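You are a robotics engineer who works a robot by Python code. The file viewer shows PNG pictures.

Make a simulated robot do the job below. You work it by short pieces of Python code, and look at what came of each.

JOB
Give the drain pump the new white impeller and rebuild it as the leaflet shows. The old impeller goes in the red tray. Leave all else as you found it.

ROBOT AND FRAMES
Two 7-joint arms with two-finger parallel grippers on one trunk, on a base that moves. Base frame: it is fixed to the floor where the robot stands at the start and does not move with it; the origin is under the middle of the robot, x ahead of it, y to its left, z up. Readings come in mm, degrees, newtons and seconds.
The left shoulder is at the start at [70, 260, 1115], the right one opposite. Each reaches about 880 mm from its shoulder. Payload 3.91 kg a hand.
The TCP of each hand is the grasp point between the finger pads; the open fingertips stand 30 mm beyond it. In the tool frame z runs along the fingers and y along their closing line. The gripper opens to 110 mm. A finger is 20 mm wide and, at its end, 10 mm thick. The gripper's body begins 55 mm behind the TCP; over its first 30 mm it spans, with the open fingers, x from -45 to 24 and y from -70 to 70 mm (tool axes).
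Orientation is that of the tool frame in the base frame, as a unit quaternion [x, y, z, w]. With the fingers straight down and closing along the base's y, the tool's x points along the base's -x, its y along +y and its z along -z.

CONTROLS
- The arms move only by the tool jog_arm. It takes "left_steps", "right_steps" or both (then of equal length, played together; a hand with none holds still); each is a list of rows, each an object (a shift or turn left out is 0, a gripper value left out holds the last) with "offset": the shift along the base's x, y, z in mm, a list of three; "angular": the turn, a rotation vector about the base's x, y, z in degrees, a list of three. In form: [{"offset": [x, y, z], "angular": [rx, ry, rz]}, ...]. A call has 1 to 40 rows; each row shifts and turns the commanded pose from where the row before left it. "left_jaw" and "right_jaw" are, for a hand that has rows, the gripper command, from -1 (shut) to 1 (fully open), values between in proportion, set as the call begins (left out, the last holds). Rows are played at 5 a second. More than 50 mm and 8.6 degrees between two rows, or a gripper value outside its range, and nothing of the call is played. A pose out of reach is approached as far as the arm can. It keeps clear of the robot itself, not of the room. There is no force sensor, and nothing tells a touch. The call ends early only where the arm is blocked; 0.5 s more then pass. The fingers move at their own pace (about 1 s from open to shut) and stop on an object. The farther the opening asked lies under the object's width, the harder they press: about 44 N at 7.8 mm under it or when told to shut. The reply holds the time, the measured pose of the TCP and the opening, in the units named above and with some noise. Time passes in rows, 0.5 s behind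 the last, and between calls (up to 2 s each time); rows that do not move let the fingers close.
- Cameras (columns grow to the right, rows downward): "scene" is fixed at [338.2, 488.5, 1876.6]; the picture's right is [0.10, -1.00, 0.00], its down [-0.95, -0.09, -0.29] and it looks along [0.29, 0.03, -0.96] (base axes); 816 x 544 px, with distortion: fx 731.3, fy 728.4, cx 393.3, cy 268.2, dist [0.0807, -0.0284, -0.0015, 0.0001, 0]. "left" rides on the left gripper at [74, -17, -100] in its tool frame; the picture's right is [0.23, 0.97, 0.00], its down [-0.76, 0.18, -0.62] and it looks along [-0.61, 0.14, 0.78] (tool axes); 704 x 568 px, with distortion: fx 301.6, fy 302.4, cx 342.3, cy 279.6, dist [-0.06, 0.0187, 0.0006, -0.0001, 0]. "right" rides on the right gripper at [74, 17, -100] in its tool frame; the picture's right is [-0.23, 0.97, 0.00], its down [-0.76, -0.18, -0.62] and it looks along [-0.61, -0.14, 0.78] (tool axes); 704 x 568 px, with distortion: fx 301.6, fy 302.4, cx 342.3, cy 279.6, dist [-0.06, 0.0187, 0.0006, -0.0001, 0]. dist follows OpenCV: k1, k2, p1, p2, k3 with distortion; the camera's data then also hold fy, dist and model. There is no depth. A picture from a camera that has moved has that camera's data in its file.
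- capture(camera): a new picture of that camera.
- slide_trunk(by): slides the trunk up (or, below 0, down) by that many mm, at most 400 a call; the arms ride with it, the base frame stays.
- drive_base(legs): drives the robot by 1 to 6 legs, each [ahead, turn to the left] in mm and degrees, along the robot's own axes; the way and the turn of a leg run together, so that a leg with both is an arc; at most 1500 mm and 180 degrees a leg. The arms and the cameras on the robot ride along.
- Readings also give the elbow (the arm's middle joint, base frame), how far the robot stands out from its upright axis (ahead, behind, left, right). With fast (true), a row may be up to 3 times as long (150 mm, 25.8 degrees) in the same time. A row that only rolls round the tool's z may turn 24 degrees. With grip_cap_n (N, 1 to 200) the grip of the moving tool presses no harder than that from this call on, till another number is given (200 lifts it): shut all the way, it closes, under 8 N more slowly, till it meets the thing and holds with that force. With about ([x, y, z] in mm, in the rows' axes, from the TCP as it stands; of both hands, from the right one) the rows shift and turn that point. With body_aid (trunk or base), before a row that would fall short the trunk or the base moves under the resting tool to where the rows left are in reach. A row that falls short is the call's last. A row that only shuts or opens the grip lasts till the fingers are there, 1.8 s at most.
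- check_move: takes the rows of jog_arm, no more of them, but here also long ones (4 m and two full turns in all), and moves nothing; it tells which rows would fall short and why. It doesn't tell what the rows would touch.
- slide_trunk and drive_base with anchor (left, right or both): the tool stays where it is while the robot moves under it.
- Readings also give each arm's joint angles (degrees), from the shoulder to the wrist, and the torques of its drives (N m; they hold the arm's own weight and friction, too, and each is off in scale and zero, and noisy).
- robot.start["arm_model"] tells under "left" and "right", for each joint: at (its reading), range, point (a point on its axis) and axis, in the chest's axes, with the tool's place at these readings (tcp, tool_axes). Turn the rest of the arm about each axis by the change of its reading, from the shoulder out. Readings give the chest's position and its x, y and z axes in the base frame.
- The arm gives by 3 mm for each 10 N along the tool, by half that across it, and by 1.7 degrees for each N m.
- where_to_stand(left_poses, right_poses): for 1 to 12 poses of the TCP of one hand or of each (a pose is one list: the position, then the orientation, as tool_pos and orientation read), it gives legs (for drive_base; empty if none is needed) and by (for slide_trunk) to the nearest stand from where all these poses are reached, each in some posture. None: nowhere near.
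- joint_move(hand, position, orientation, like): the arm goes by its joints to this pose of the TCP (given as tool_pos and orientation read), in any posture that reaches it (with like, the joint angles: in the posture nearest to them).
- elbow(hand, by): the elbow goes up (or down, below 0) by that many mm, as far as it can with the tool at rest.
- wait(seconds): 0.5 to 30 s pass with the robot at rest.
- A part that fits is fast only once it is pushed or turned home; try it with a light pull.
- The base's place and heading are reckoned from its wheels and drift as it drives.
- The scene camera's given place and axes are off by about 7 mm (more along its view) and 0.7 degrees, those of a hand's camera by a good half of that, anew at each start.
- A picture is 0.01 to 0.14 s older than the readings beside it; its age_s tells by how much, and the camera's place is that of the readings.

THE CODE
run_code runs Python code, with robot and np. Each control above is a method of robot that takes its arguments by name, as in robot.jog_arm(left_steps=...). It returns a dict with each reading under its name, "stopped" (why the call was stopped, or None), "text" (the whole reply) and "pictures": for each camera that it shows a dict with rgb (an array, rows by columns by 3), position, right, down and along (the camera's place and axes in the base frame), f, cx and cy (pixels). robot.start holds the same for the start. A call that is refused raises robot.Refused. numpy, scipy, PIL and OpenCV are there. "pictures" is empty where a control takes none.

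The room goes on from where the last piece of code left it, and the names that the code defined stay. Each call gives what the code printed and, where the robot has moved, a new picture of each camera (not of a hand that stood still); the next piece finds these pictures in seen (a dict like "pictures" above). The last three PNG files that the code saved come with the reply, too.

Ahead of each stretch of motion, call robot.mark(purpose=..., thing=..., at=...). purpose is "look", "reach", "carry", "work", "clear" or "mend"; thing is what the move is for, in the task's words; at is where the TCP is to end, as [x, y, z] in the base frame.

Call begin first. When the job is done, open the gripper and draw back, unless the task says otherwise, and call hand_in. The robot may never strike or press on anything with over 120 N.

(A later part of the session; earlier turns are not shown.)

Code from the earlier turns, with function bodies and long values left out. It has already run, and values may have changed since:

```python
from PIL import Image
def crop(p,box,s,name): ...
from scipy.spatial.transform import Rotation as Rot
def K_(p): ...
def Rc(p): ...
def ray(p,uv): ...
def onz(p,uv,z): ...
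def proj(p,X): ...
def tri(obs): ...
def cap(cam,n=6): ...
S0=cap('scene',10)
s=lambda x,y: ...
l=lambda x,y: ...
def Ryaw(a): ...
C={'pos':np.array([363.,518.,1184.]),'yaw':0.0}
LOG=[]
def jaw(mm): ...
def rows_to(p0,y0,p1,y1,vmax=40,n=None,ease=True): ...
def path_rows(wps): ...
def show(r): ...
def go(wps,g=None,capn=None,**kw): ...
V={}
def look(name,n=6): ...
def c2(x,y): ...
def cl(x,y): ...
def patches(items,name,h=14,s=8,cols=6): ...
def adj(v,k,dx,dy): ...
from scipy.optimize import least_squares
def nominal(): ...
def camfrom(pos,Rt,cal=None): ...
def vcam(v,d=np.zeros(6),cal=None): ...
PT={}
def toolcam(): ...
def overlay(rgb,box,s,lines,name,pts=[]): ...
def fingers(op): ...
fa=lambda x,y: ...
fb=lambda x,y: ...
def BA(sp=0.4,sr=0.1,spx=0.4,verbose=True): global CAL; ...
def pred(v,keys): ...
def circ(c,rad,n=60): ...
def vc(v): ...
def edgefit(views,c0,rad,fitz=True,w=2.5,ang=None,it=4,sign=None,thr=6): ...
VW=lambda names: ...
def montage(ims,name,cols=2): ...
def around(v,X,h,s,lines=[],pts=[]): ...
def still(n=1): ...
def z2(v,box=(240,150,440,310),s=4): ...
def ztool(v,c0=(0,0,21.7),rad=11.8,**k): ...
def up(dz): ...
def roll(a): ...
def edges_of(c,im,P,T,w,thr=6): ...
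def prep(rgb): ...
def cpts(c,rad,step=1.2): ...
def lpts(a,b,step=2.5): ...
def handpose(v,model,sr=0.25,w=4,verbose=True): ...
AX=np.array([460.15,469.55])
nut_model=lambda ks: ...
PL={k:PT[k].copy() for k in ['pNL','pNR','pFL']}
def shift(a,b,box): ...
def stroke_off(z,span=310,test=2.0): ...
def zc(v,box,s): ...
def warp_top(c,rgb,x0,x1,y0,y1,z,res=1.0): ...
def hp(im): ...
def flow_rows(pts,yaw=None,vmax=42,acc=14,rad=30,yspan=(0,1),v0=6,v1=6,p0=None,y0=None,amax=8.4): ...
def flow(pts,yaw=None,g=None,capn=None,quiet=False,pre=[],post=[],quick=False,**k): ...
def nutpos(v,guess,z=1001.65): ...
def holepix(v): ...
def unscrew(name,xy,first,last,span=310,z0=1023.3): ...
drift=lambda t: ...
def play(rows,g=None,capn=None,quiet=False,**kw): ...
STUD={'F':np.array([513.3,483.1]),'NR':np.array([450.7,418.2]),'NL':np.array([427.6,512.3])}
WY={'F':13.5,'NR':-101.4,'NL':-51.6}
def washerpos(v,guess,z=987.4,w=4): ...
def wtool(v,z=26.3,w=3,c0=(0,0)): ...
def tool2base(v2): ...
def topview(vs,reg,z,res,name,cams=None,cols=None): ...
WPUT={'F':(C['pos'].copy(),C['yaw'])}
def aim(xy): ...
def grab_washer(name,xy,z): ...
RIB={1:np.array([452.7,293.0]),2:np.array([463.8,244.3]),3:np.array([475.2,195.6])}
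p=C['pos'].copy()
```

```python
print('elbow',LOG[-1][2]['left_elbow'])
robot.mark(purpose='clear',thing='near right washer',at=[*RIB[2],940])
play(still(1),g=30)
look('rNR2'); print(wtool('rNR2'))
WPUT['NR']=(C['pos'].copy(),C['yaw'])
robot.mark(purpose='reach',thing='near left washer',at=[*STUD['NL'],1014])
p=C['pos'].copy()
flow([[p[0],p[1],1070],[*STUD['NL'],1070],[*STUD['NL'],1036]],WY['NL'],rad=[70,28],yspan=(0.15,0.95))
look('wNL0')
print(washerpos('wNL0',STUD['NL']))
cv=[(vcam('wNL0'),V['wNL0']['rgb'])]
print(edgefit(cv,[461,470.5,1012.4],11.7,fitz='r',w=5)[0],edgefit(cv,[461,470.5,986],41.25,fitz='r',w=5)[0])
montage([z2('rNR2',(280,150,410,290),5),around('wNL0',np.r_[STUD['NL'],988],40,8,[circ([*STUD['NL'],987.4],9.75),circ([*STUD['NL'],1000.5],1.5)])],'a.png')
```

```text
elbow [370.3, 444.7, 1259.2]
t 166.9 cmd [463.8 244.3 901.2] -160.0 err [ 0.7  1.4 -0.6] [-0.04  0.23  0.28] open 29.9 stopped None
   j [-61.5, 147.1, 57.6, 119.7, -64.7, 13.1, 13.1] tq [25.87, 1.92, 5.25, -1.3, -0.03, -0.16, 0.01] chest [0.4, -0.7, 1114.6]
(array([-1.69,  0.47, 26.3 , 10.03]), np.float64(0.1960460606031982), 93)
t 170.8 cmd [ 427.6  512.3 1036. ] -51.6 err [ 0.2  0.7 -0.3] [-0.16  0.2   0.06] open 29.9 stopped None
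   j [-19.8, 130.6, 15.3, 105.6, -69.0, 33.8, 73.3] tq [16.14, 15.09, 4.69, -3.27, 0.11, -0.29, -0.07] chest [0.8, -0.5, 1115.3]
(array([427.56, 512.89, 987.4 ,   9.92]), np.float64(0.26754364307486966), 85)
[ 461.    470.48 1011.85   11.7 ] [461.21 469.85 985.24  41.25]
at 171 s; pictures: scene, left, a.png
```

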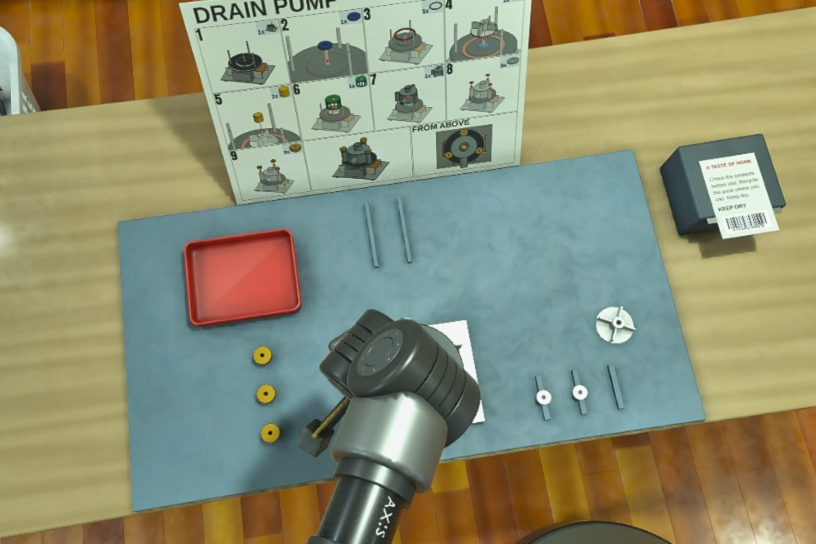

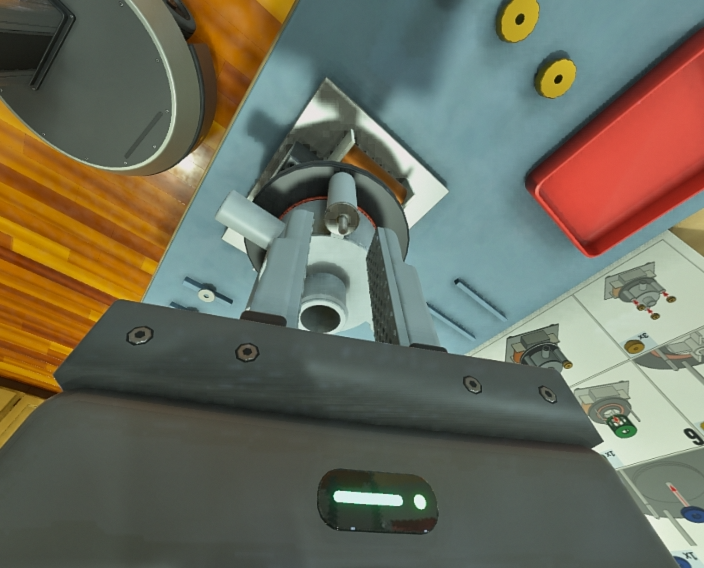

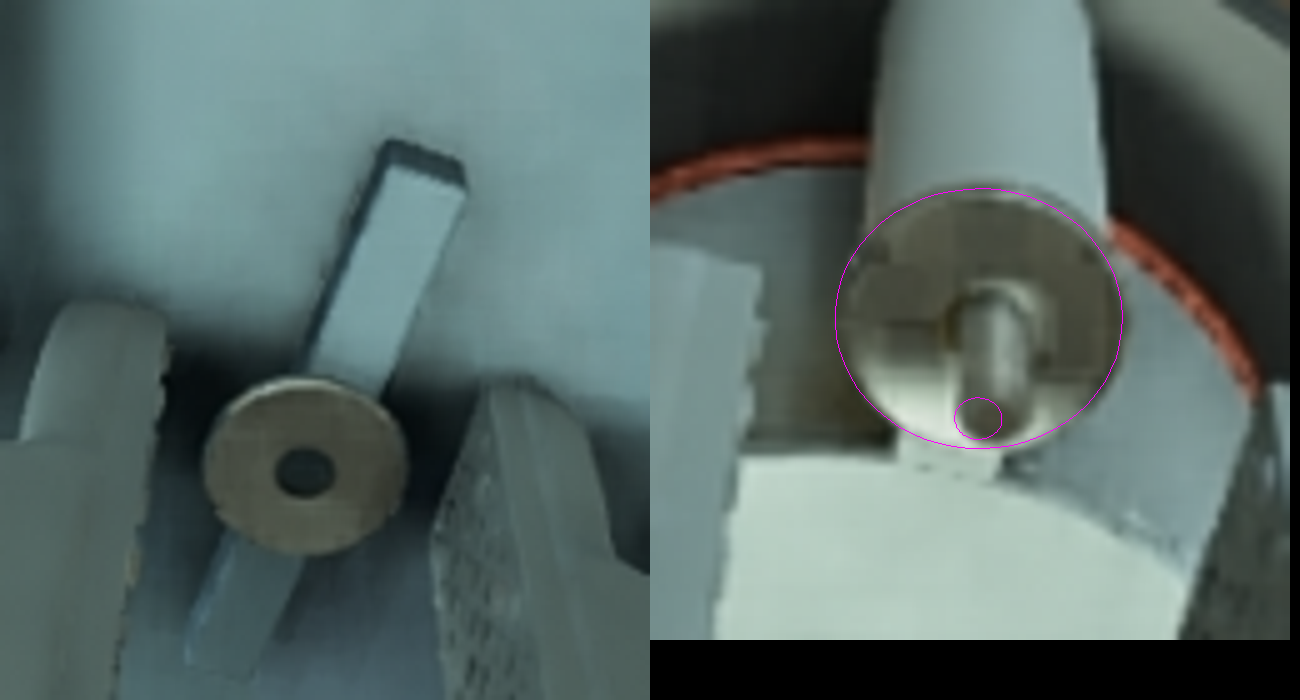

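```python
grab_washer('wNL',[427.56,512.89],1013.6)
assert 17<LOG[-1][2]['left_opening']<20.5
robot.mark(purpose='carry',thing='near left washer',at=[*RIB[3],902])
flow([C['pos']+[0,0,24]],vmax=8)
look('wNL3'); print(wtool('wNL3'))
montage([z2(v,(290,180,400,280),5) for v in ['wNL1','wNL2','wNL3']],'a.png',3)
p=C['pos'].copy()
for yw in (-10,-160):
    print(robot.check_move(left_steps=flow_rows([[p[0],p[1],1062],[*RIB[3],1062],[*RIB[3],902.3]],yw,rad=[20,70],yspan=(0.1,0.8)))['text'])
```

```text
t 171.9 cmd [ 427.3  512.7 1013.6] -51.6 err [-0.7  1.1 -0.1] [-0.16  0.2   0.06] open 29.9 stopped None
   j [-21.7, 129.0, 15.2, 106.8, -67.3, 30.9, 74.5] tq [16.31, 15.48, 5.01, -2.89, 0.1, -0.24, -0.03] chest [0.9, -0.6, 1115.3]
(array([-0.87, -0.27, 26.3 ,  9.5 ]), np.float64(0.2787746951395812), 85)
t 173.7 cmd [ 427.4  511.7 1013.6] -51.6 err [ 0.5  0.2 -0.2] [-0.16  0.2   0.06] open 18.3 stopped None
   j [-21.8, 129.1, 15.3, 106.9, -67.2, 31.0, 74.6] tq [17.62, 15.65, 5.13, -2.73, -0.05, -0.09, -0.01] chest [0.8, -0.8, 1115.3]
(array([-0.45,  0.57, 26.3 , 10.08]), np.float64(0.2565151742685005), 59)
t 174.9 cmd [ 427.4  511.7 1037.6] -51.6 err [-0.8 -0.1  1.6] [-0.21  0.1   0.06] open 17.8 stopped None
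   j [-19.6, 130.8, 15.2, 105.5, -69.0, 34.1, 73.1] tq [17.39, 15.91, 5.15, -3.37, -0.14, -0.12, -0.01] chest [0.8, -0.9, 1115.2]
(array([ 0.28,  0.32, 26.3 ,  9.4 ]), np.float64(0.12466077409726836), 74)
left hand would fall short: row 9, 10 (row 9: joint 2, 5 at its end (1 is at the shoulder); short by 18.0 mm and 2.0 degrees; another posture of the arm reaches the last pose; with body_aid the robot looks for a place from which the rows are in reach)
left hand would fall short: row 12, 13 (row 12: joint 2, 5 at its end (1 is at the shoulder); short by 12.0 mm and 3.0 degrees; another posture of the arm reaches the last pose; with body_aid the robot looks for a place from which the rows are in reach)
at 175 s; pictures: scene, left, a.png
```

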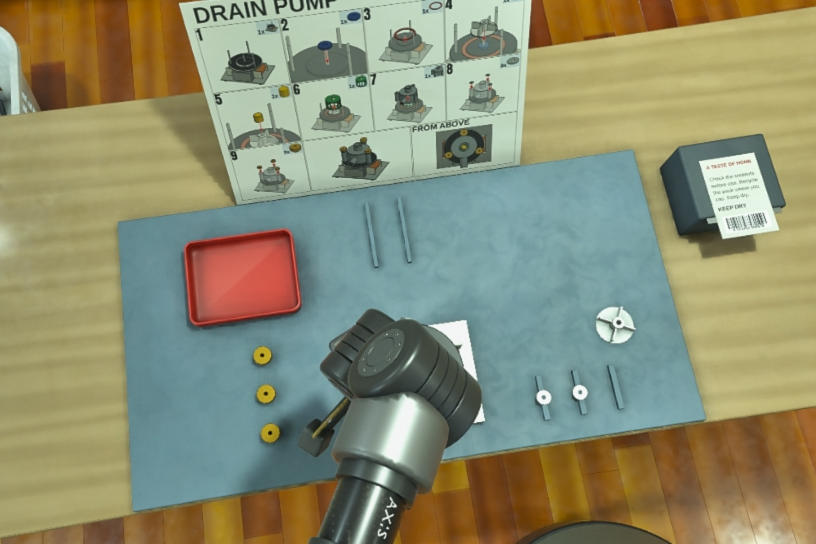

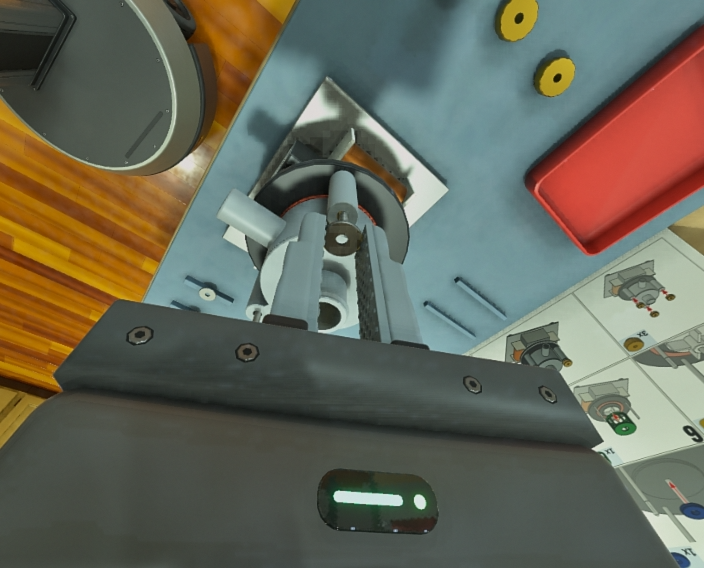

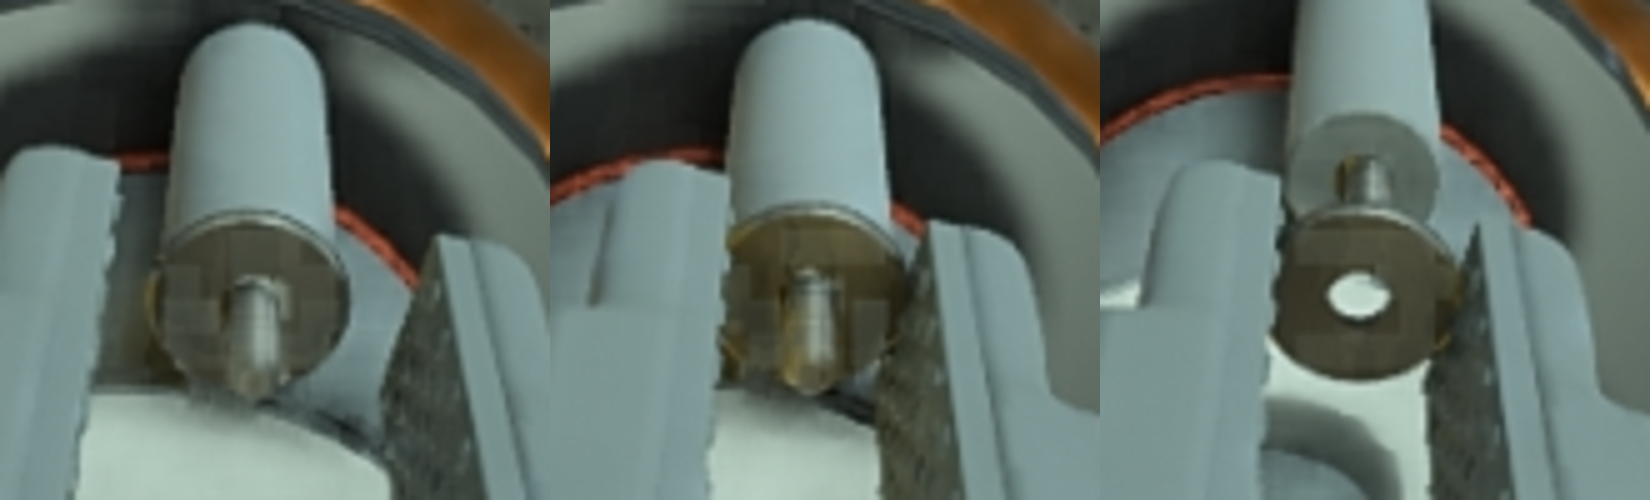

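```python
p=C['pos'].copy()
rows=flow_rows([[p[0],p[1],1060],[452,375,1060],[*RIB[3],940],[*RIB[3],902.8]],-160,rad=[20,50,25],yspan=(0.05,0.85),v1=2)
t=robot.check_move(left_steps=rows)['text']; print(len(rows),t)
if t.startswith('every'):
    play(rows)
    look('rNL1'); print(wtool('rNL1'))
    montage([z2(v,(270,150,420,300),5) for v in ['rNL1']],'a.png',1)
    topview(['rNL1'],(412,515,176,310),874,0.15,'b.png')
```

```text
17 left hand would fall short: row 14, 15 (row 14: joint 1, 2, 5 at its end (1 is at the shoulder); short by 27.0 mm and 8.0 degrees; another posture of the arm reaches the last pose; with body_aid the robot looks for a place from which the rows are in reach)
at 175 s; pictures: scene
```

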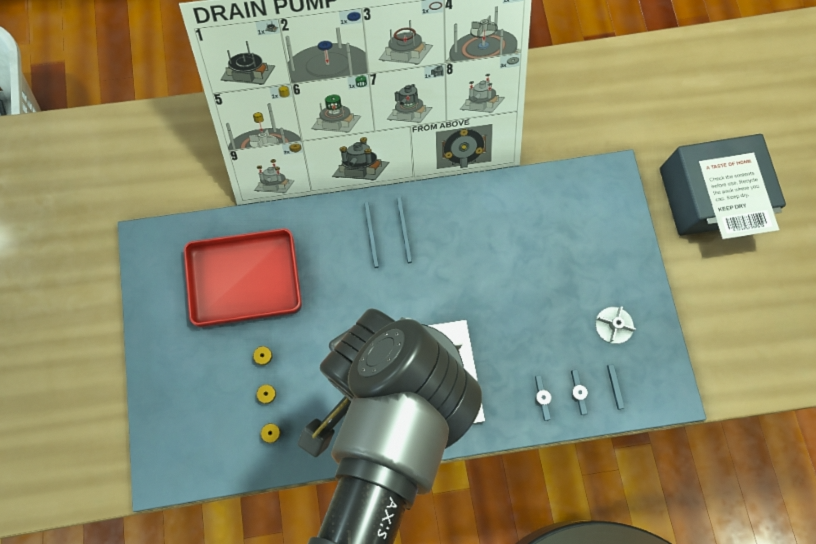

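```python
AM=robot.start['arm_model']['left']
q0=np.array(AM['at']); PTS=np.array(AM['point']); AXS=np.array(AM['axis']); RNG=np.array(AM['range'])
def fk(q):
    R=np.eye(3);t=np.zeros(3); js=[]
    for i in range(7):
        js.append(R@PTS[i]+t)
        Ri=Rot.from_rotvec(AXS[i]/np.linalg.norm(AXS[i])*(q[i]-q0[i]),degrees=True).as_matrix()
        t=R@(PTS[i]-Ri@PTS[i])+t; R=R@Ri
    return R@np.array(AM['tcp'])+t,R@np.array(AM['tool_axes']).T,js
r=LOG[-1][2]; qn=np.array(r['left_joint angles']); print(fk(qn)[0]+[0,0,1115],r['left_tool_pos'])
def ik(pos,qs,tz=1115,axis=(0,0,-1),marg=0):
    def f(q):
        p,R,_=fk(np.r_[q,0]); return np.r_[p+[0,0,tz]-pos,(R[:,2]-axis)*200,(q-qs[:6])*0.002]
    o=least_squares(f,np.clip(qs[:6],RNG[:6,0]+marg+.01,RNG[:6,1]-marg-.01),bounds=(RNG[:6,0]+marg,RNG[:6,1]-marg))
    return o.x,np.linalg.norm(o.fun[:6])
# calibrate scene camera roughly and locate the tray
sp={'pFL':(341,338.5),'pFR':(466.5,319.8),'pNR':(484.8,421.2),'pNL':(353.8,441.7),'imp':(618.1,321.9),'inlet':(414.8,366.0),'nNL':(269.5,433),'nNR':(265.5,394),'nF':(262,355),'w1':(543.5,397.5),'w2':(580,392.5)}
sX={'pFL':PL['pFL']+[.5,1.3,0],'pFR':PL['pFR']+[.8,1,0],'pNR':PL['pNR']+[.8,1,0],'pNL':PL['pNL']+[.5,1.3,0],'imp':PT['imp'],'inlet':[460.9,470.5,1012.6],'nNL':[375,650,882],'nNR':[425,662,882],'nF':[475,674,882],'w1':[452.7,293,875],'w2':[463.8,244.3,875]}
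def scam(x):
    p=dict(S0); M=Rc(S0)@Rot.from_rotvec(x[3:],degrees=True).as_matrix().T
    p['position']=S0['position']+x[:3]; p['right'],p['down'],p['along']=M; return p
o=least_squares(lambda x:np.r_[(proj(scam(x),np.array([sX[k] for k in sp],float))-np.array([sp[k] for k in sp])).ravel()/0.6,x[:3]/8,x[3:]/0.8],np.zeros(6))
SC=scam(o.x); print(o.x,np.abs(o.fun).max())
TR=onz(SC,[(186,243),(293,230),(301,308),(192,326)],890); print('tray rim',TR,TR.mean(0))
for name,pos in [('rib3',[475,195.6,903]),('imp',[561,194,905]),('imp up',[561,194,940]),('pump',[461,470,1090]),('pumplow',[461,470,975]),('tray',[590,680,910]),('nutF',[475,674,903])]:
    print(name,[(tz,round(ik(np.array(pos,float),np.array([-50,140,50,110,-60,15,0.]),tz)[1],1)) for tz in (965,1015,1065,1115,1165,1215,1315)])
```

```text
[ 426.74  511.47 1038.02] [426.6, 511.6, 1039.2]
[ 1.47  3.67 -7.22 -0.56  1.24 -0.67] 2.592646741352951
tray rim [[622.33 797.69 890.  ]
 [654.45 652.53 890.  ]
 [543.54 628.19 890.  ]
 [506.44 771.06 890.  ]] [581.69 712.37 890.  ]
rib3 [(965, np.float64(19.4)), (1015, np.float64(15.2)), (1065, np.float64(15.6)), (1115, np.float64(22.4)), (1165, np.float64(35.2)), (1215, np.float64(54.3)), (1315, np.float64(112.2))]
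imp [(965, np.float64(46.8)), (1015, np.float64(41.5)), (1065, np.float64(41.7)), (1115, np.float64(47.7)), (1165, np.float64(59.8)), (1215, np.float64(78.3)), (1315, np.float64(134.2))]
imp up [(965, np.float64(52.3)), (1015, np.float64(44.8)), (1065, np.float64(41.0)), (1115, np.float64(42.9)), (1165, np.float64(50.6)), (1215, np.float64(64.6)), (1315, np.float64(112.1))]
pump [(965, np.float64(28.1)), (1015, np.float64(4.1)), (1065, np.float64(0.0)), (1115, np.float64(0.0)), (1165, np.float64(0.0)), (1215, np.float64(0.0)), (1315, np.float64(0.0))]
pumplow [(965, np.float64(0.0)), (1015, np.float64(0.0)), (1065, np.float64(0.0)), (1115, np.float64(0.0)), (1165, np.float64(0.0)), (1215, np.float64(0.0)), (1315, np.float64(0.0))]
tray [(965, np.float64(0.0)), (1015, np.float64(0.0)), (1065, np.float64(0.0)), (1115, np.float64(6.8)), (1165, np.float64(22.1)), (1215, np.float64(42.6)), (1315, np.float64(98.9))]
nutF [(965, np.float64(0.0)), (1015, np.float64(0.0)), (1065, np.float64(0.0)), (1115, np.float64(0.0)), (1165, np.float64(0.0)), (1215, np.float64(0.0)), (1315, np.float64(44.1))]
at 175 s; pictures: none, as the robot has not moved
```

```python
def inrobot(p,th): return Rot.from_euler('z',-th,degrees=True).apply(p)
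poses=[('rib3',[475,195.6,903]),('rib3up',[475,195.6,1000]),('imp',[561,194,905]),('imp up',[561,194,980]),('mid',[500,330,1060]),('pump',[461,470,1110]),('pumplow',[461,470,965]),('tray',[575,690,905]),('trayup',[575,690,1000]),('nutF',[475,674,903]),('nutNL',[375,650,903]),('nutNLup',[375,650,1075]),('cover',[570,330,950]),('coverup',[560,350,1110]),('studF',[513,483,1024]),('studNR',[450,418,1024]),('studNL',[427,512,1024])]
for th in (-8,-10,-12):
    print(th,[(n,round(float(ik(inrobot(np.array(p,float),th),np.array([-40,130,30,100,-60,25,0.]),marg=3)[1]),1)) for n,p in poses])
q=lambda yaw:Ryaw(yaw).as_quat().tolist()
print(robot.where_to_stand(left_poses=[[475,195.6,903]+q(-160),[561,194,905]+q(-60),[461,470,1110]+q(0),[575,690,905]+q(0),[375,650,903]+q(0)])['text'])
```

```text
-8 [('rib3', 0.0), ('rib3up', 0.0), ('imp', 14.8), ('imp up', 7.5), ('mid', 0.0), ('pump', 0.0), ('pumplow', 0.0), ('tray', 0.0), ('trayup', 0.0), ('nutF', 0.0), ('nutNL', 0.0), ('nutNLup', 0.0), ('cover', 0.0), ('coverup', 0.0), ('studF', 0.0), ('studNR', 0.0), ('studNL', 0.0)]
-10 [('rib3', 0.0), ('rib3up', 0.0), ('imp', 2.8), ('imp up', 0.0), ('mid', 0.0), ('pump', 0.0), ('pumplow', 0.0), ('tray', 0.0), ('trayup', 0.0), ('nutF', 0.0), ('nutNL', 0.0), ('nutNLup', 0.0), ('cover', 0.0), ('coverup', 0.0), ('studF', 0.0), ('studNR', 0.0), ('studNL', 0.0)]
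-12 [('rib3', 0.0), ('rib3up', 0.0), ('imp', 0.0), ('imp up', 0.0), ('mid', 0.0), ('pump', 0.0), ('pumplow', 0.0), ('tray', 0.0), ('trayup', 0.0), ('nutF', 0.0), ('nutNL', 0.0), ('nutNLup', 0.0), ('cover', 0.0), ('coverup', 0.0), ('studF', 0.0), ('studNR', 0.0), ('studNL', 0.0)]
legs: [[0.0, 45.0], [106.1, 0.0], [0.0, -45.0]]
by: 0.0
at 175 s; pictures: scene
```

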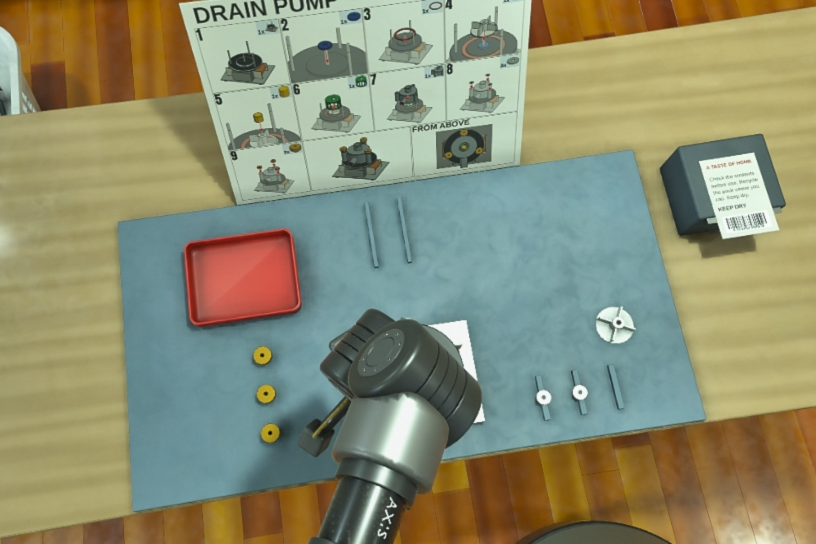

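```python
flow([C['pos']+[0,0,26]],vmax=20)
r=robot.drive_base(legs=[[0,-13]]); print(r['text'])
```

```text
t 175.9 cmd [ 427.4  511.7 1063.6] -51.6 err [ 0.6 -0.5  0.1] [-0.26 -0.    0.06] open 17.8 stopped None
   j [-17.8, 133.0, 15.1, 103.3, -70.8, 37.5, 71.1] tq [16.15, 15.63, 4.92, -3.38, -0.12, -0.11, -0.1] chest [0.7, -0.8, 1115.2]
time: 177.5
left_tool_pos: [531.5, 403.7, 1064.9]
left_orientation: [0.533, 0.846, -0.002, -0.002]
left_opening: 17.8
left_joint angles: [-17.9, 133.1, 15.1, 103.2, -70.8, 37.6, 71.0]
left_joint torques: [16.11, 15.26, 4.72, -3.91, -0.05, -0.21, -0.06]
left_elbow: [294.4, 477.2, 1356.9]
right_tool_pos: [311.2, -57.9, 1188.4]
right_orientation: [0.113, 0.994, 0.0, 0.001]
right_opening: 110.3
right_joint angles: [141.9, 1.2, -80.6, 103.4, -83.6, 52.5, -160.1]
right_joint torques: [13.46, 6.68, 4.07, -3.68, -0.17, -0.03, 0.04]
right_elbow: [239.6, -299.8, 1415.8]
trunk travel left (down, up): [-626.0, 314.0]
robot x, y, heading: [4.8, 0.8, -13.1]
stands out: [487.0, 284.0, 612.0, 323.0]
chest position: [0.7, -0.3, 1115.5]
chest axes: [[0.9748, -0.223, -0.0003], [0.223, 0.9748, 0.0002], [0.0003, -0.0002, 1.0]]
at 178 s; pictures: scene, right, left
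```

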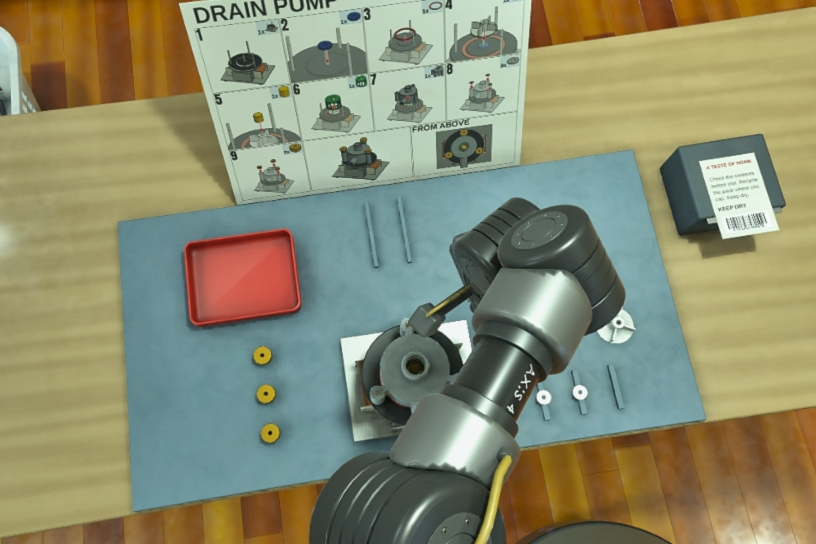

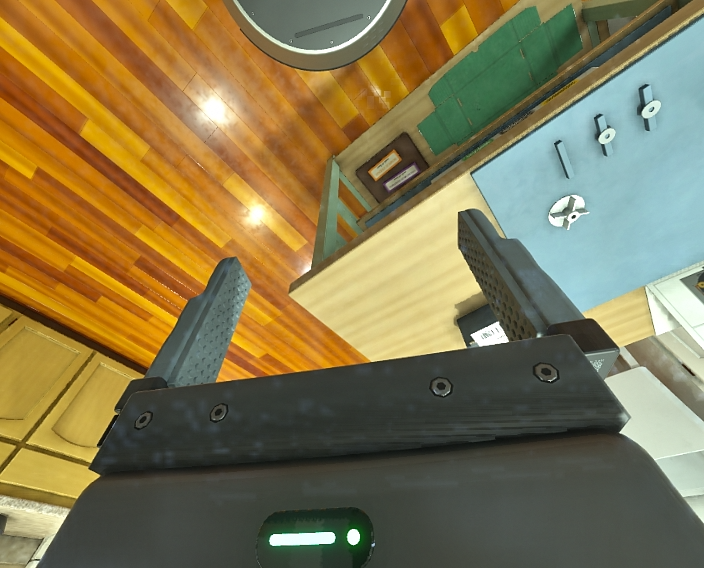

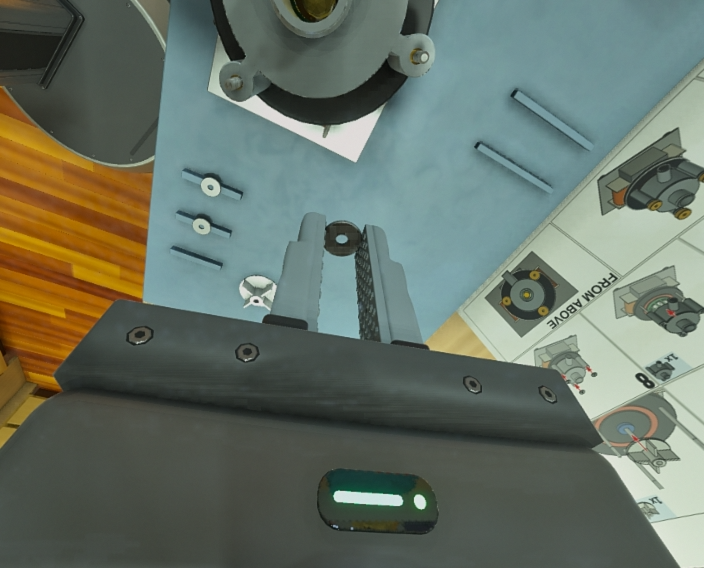

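```python
C['pos']=np.array([531.0,403.6,1064.0]); C['yaw']=-64.45
LOG.append((C['pos'].copy(),C['yaw'],{k:v for k,v in r.items() if k!='pictures'})); show(r)
look('B1')
cv=[(vcam('B1'),V['B1']['rgb'])]
print(edgefit(cv,[452.7,293,875],9.9,fitz=False,w=5),edgefit(cv,[463.8,244.3,875],9.9,fitz=False,w=5))
rows=flow_rows([[*RIB[3],1010],[*RIB[3],912]],-160,rad=[70],yspan=(0.0,0.9),v1=4)
t=robot.check_move(left_steps=rows)['text']; print(len(rows),t)
if t.startswith('every'):
    play(rows)
    look('rNL0'); print(wtool('rNL0'))
    topview(['rNL0'],(412,515,176,310),874,0.12,'b.png')
```

```text
t 177.5 cmd [ 531.   403.6 1064. ] -64.5 err [0.5 0.1 0.9] [-0.07  0.32  0.03] open 17.8 stopped None
   j [-17.9, 133.1, 15.1, 103.2, -70.8, 37.6, 71.0] tq [16.11, 15.26, 4.72, -3.91, -0.05, -0.21, -0.06] chest [0.7, -0.3, 1115.5]
(array([452.3 , 294.09, 875.  ,   9.55]), np.float64(0.12303067923269131), 94) (array([463.05, 246.43, 875.  ,   9.47]), np.float64(0.20082382669562973), 94)
13 every row is in reach
t 180.6 cmd [475.2 195.6 912. ] -160.0 err [0.8 0.  0.1] [0.23 0.04 0.04] open 17.8 stopped None
   j [-50.9, 141.2, 44.7, 129.8, -57.8, 11.8, 25.2] tq [22.84, 5.01, 4.55, -1.1, 0.06, -0.21, 0.04] chest [-0.0, 0.2, 1115.6]
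(array([ 0.9 ,  0.64, 26.3 ,  9.95]), np.float64(0.21849734507108176), 76)
at 181 s; pictures: scene, left, b.png
```

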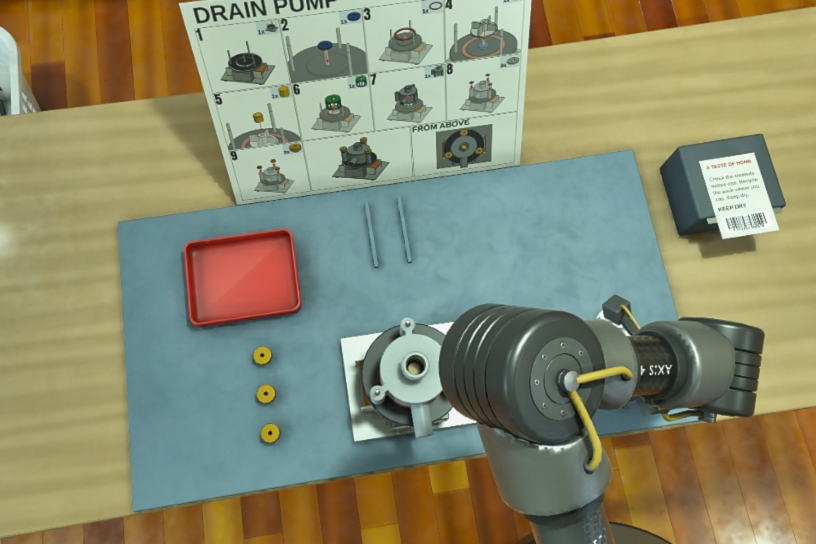

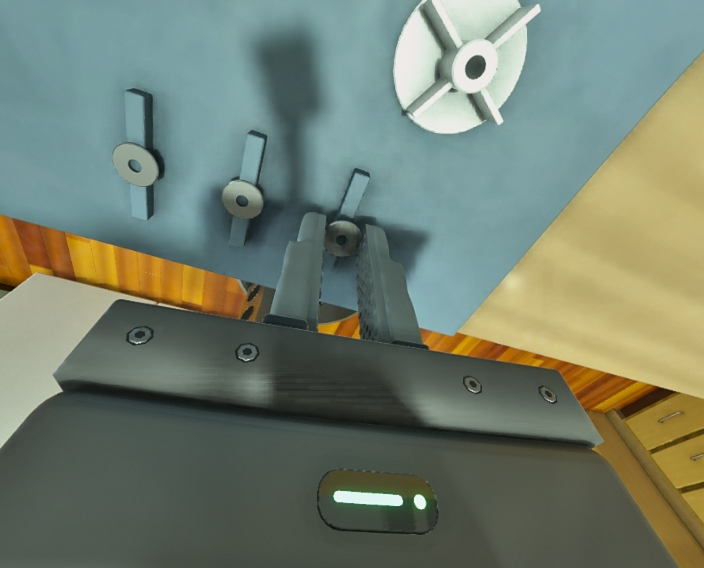

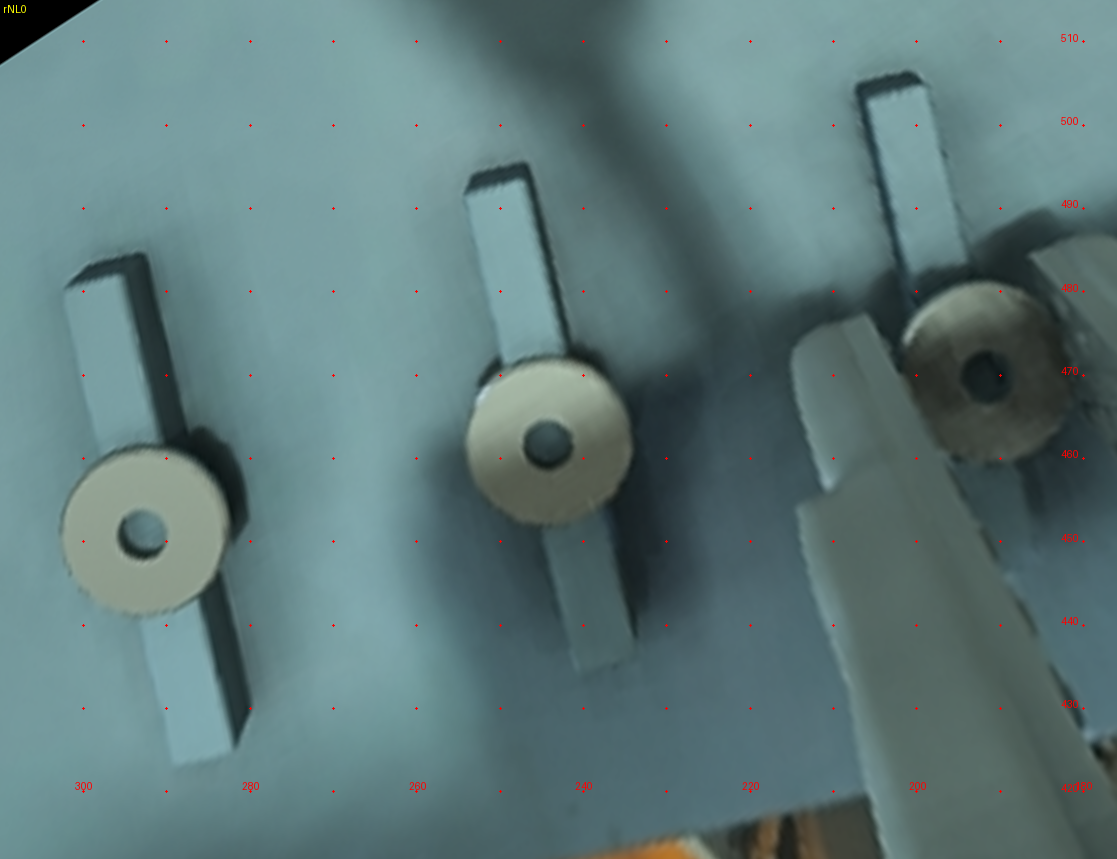

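```python
flow([[475.2,195.7,902.8]],vmax=6,v1=2)
look('rNL1'); print(wtool('rNL1'))
robot.mark(purpose='clear',thing='near left washer',at=[*RIB[3],940])
play(still(1),g=30)
look('rNL2'); print(wtool('rNL2'))
WPUT['NL']=(C['pos'].copy(),C['yaw'])
montage([z2(v,(280,150,410,290),5) for v in ['rNL1','rNL2']],'a.png')
montage([zc('rNL0',(385,0,550,145),5),zc('rNR1',(500,35,680,190),5)],'b.png')
```

```text
t 181.4 cmd [475.2 195.7 902.8] -160.0 err [-0.3 -0.1  0.6] [0.23 0.04 0.15] open 17.8 stopped None
   j [-52.0, 141.3, 44.3, 129.7, -57.3, 10.4, 25.2] tq [22.1, 4.52, 4.54, -1.15, 0.08, -0.26, 0.03] chest [-0.0, -0.1, 1115.6]
(array([ 0.79,  0.29, 26.3 ,  9.82]), np.float64(0.2758694007472661), 77)
t 182.0 cmd [475.2 195.7 902.8] -160.0 err [-0.6  0.2  0.3] [0.23 0.04 0.15] open 30.2 stopped None
   j [-52.0, 141.2, 44.3, 129.8, -57.3, 10.4, 25.2] tq [22.24, 4.16, 4.69, -1.84, -0.06, -0.16, -0.05] chest [-0.0, -0.0, 1115.6]
(array([ 0.9 ,  0.15, 26.3 ,  9.87]), np.float64(0.1061525509157163), 94)
at 182 s; pictures: scene, left, a.png, b.png
```

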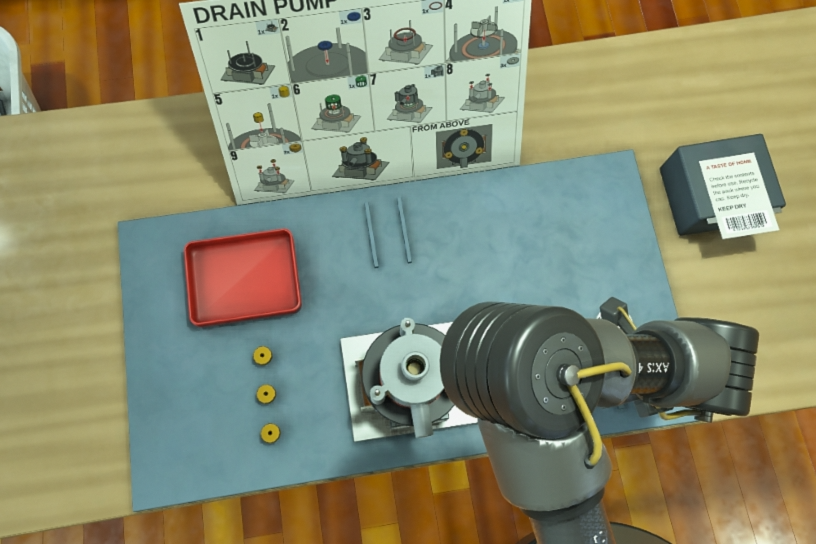

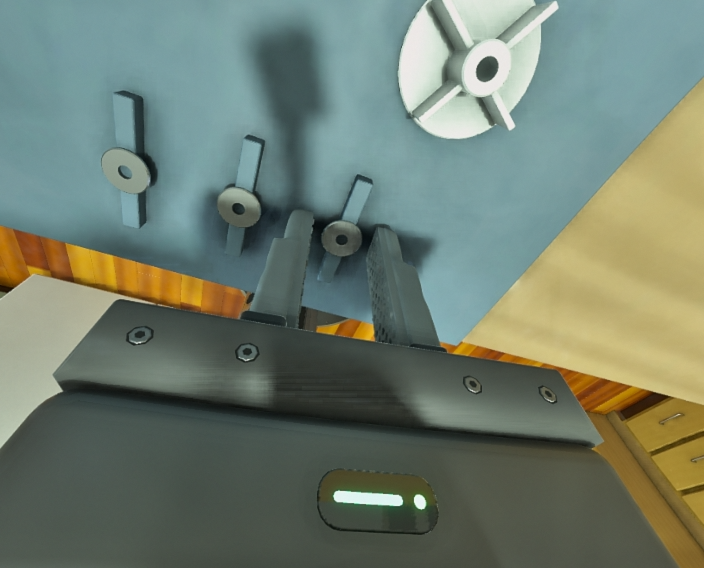

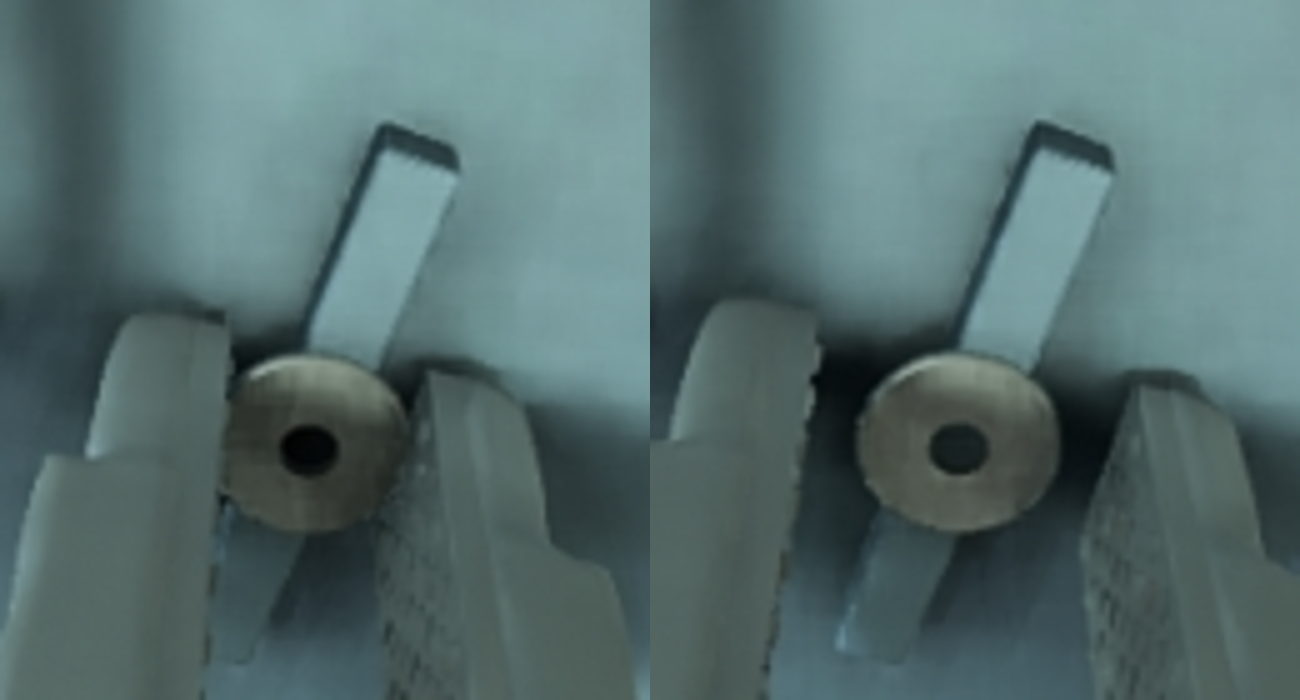

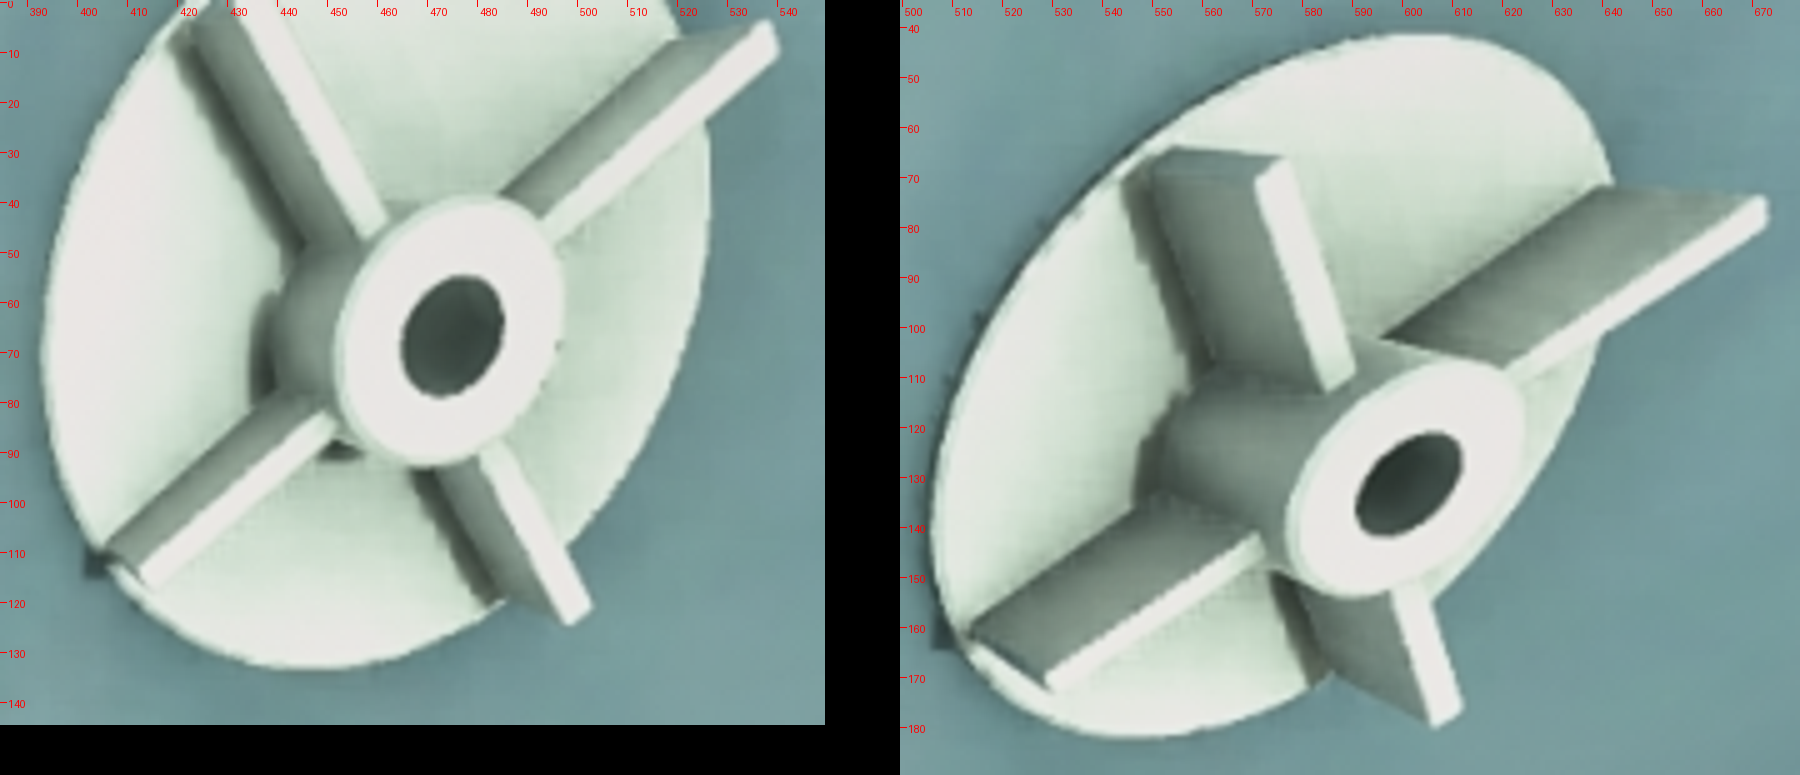

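```python
AXC=np.array([460.9,470.5])
robot.mark(purpose='reach',thing='pump cover',at=[*AXC,988])
p=C['pos'].copy()
flow([[p[0],p[1],935]],vmax=25,v1=20,quiet=True)
rows=flow_rows([[p[0]-3,p[1]+40,1085],[*AXC,1085],[*AXC,1050]],-166.5,rad=[70,30],v0=15)
print(robot.check_move(left_steps=rows)['text'])
play(rows,g=100,capn=200)
look('C0')
cv=[(vcam('C0'),V['C0']['rgb'])]
print(edgefit(cv,[*AXC,1012.4],11.7,fitz='r',w=5),edgefit(cv,[*AXC,986],41.25,fitz='r',w=5))
Image.fromarray(V['C0']['rgb']).crop((150,30,550,330)).resize((1400,1050),Image.BICUBIC).save('a.png')
```

```text
every row is in reach
t 185.8 cmd [ 460.9  470.5 1050. ] -166.5 err [ 0.7  1.2 -0.2] [-0.04  0.34  0.39] open 99.9 stopped None
   j [0.1, 130.2, -5.9, 111.8, -68.2, 35.1, -36.8] tq [10.79, 18.24, 5.08, -3.15, 0.05, -0.29, 0.08] chest [-0.1, 0.2, 1116.0]
(array([ 460.55,  469.72, 1013.37,   11.7 ]), np.float64(0.0851127868962766), 94) (array([460.77, 469.72, 986.82,  41.25]), np.float64(0.22547360302996303), 83)
at 186 s; pictures: scene, left, a.png
```

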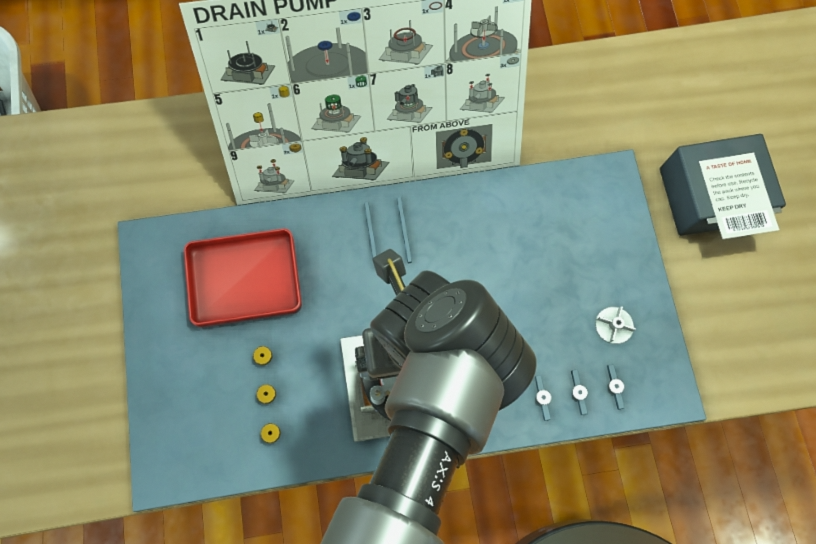

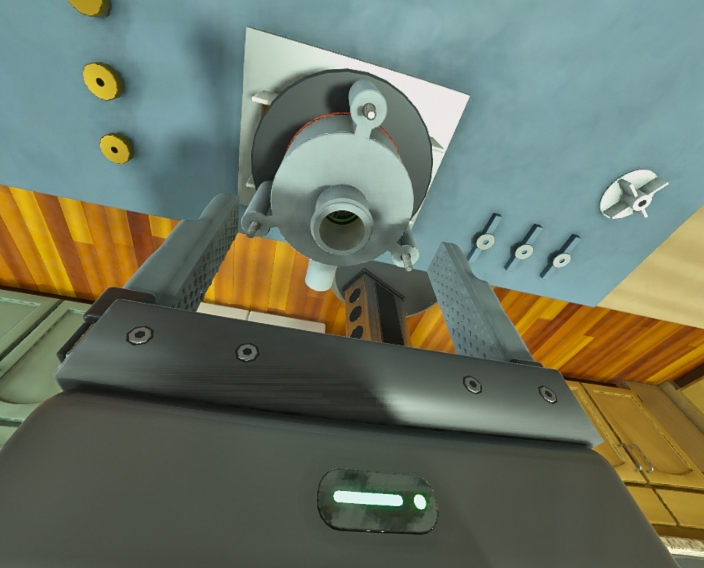

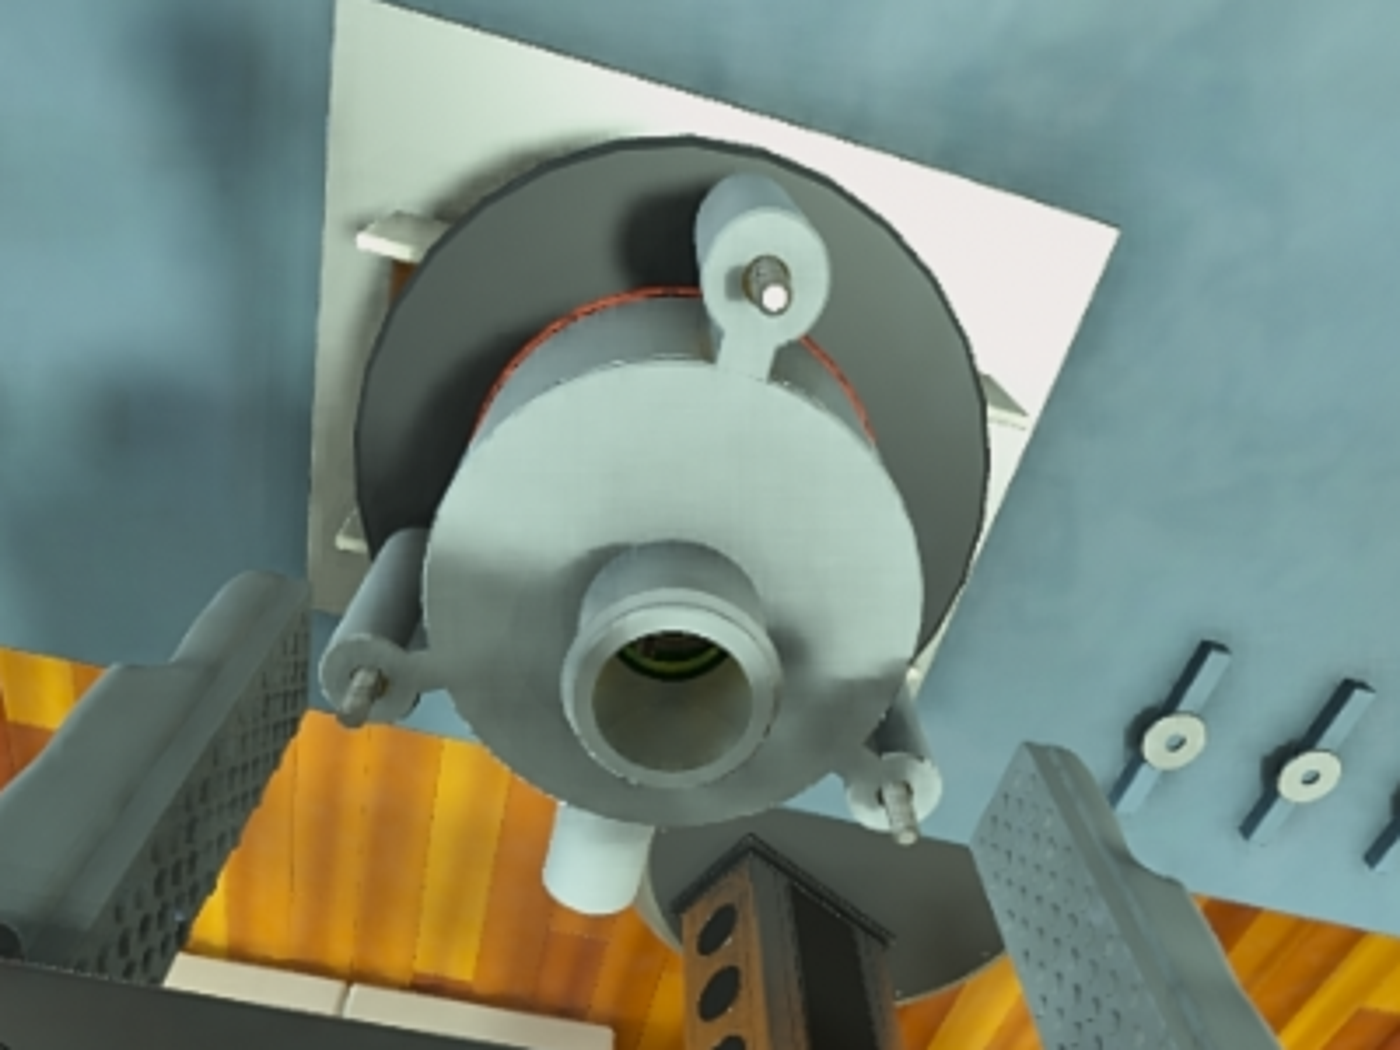

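```python
c=vcam('C0'); cc=lambda x,y:np.array([150+x/3.5-.5,30+y/3.5-.5])
print('studs',onz(c,[cc(774,299),cc(350,718),cc(907,835)],1001.2))
for z in (930,935,940): print(z,edgefit([(c,V['C0']['rgb'])],[460.7,469.7,z],66,fitz=False,w=8))
print('flange multi',edgefit(VW(['L0','A1','A2','A3']),[*AX,935],66.5,w=5))
print('seal multi',edgefit(VW(['L0','A1','A2']),[*AX,937],43,w=3))
around('C0',np.r_[AXC,950],120,5,[circ([460.7,469.7,935],66.5),circ([460.7,469.7,937],41.25)]).save('a.png')
flow([[*aim([460.7,469.7]),988]],vmax=22,v1=4)
look('C1')
cv=[(toolcam(),V['C1']['rgb'])]
print(edgefit(cv,[0,0,-25],11.7,fitz='r',w=5),edgefit(cv,[0,0,1.5],41.25,fitz='r',w=5))
```

```text
studs [[ 512.64  481.66 1001.2 ]
 [ 428.89  512.09 1001.2 ]
 [ 450.17  418.34 1001.2 ]]
930 (array([460.39, 469.66, 930.  ,  66.02]), np.float64(0.2088785459792467), 74)
935 (array([461.95, 470.46, 935.  ,  64.52]), np.float64(0.19966626593012055), 74)
940 (array([463.51, 471.24, 940.  ,  63.02]), np.float64(0.19984130276131593), 74)
flange multi (array([460.29, 469.14, 935.82,  64.2 ]), np.float64(0.3572412227734988), 224)
seal multi (array([460.54, 470.02, 932.32,  41.42]), np.float64(0.4741403160962934), 123)
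t 187.0 cmd [460.6 470.  988. ] -166.5 err [0.3 0.8 0.1] [-0.04  0.34 -0.06] open 99.9 stopped None
   j [-2.9, 124.3, -7.5, 115.6, -65.0, 26.3, -33.7] tq [11.95, 19.0, 4.98, -2.57, 0.03, -0.28, -0.05] chest [-0.0, 0.2, 1116.0]
(array([  0.15,  -0.04, -24.25,  11.7 ]), np.float64(0.14900285567837732), 85) (array([-0.18,  0.1 ,  2.67, 41.25]), np.float64(0.27822013156797853), 80)
at 187 s; pictures: scene, left, a.png
```

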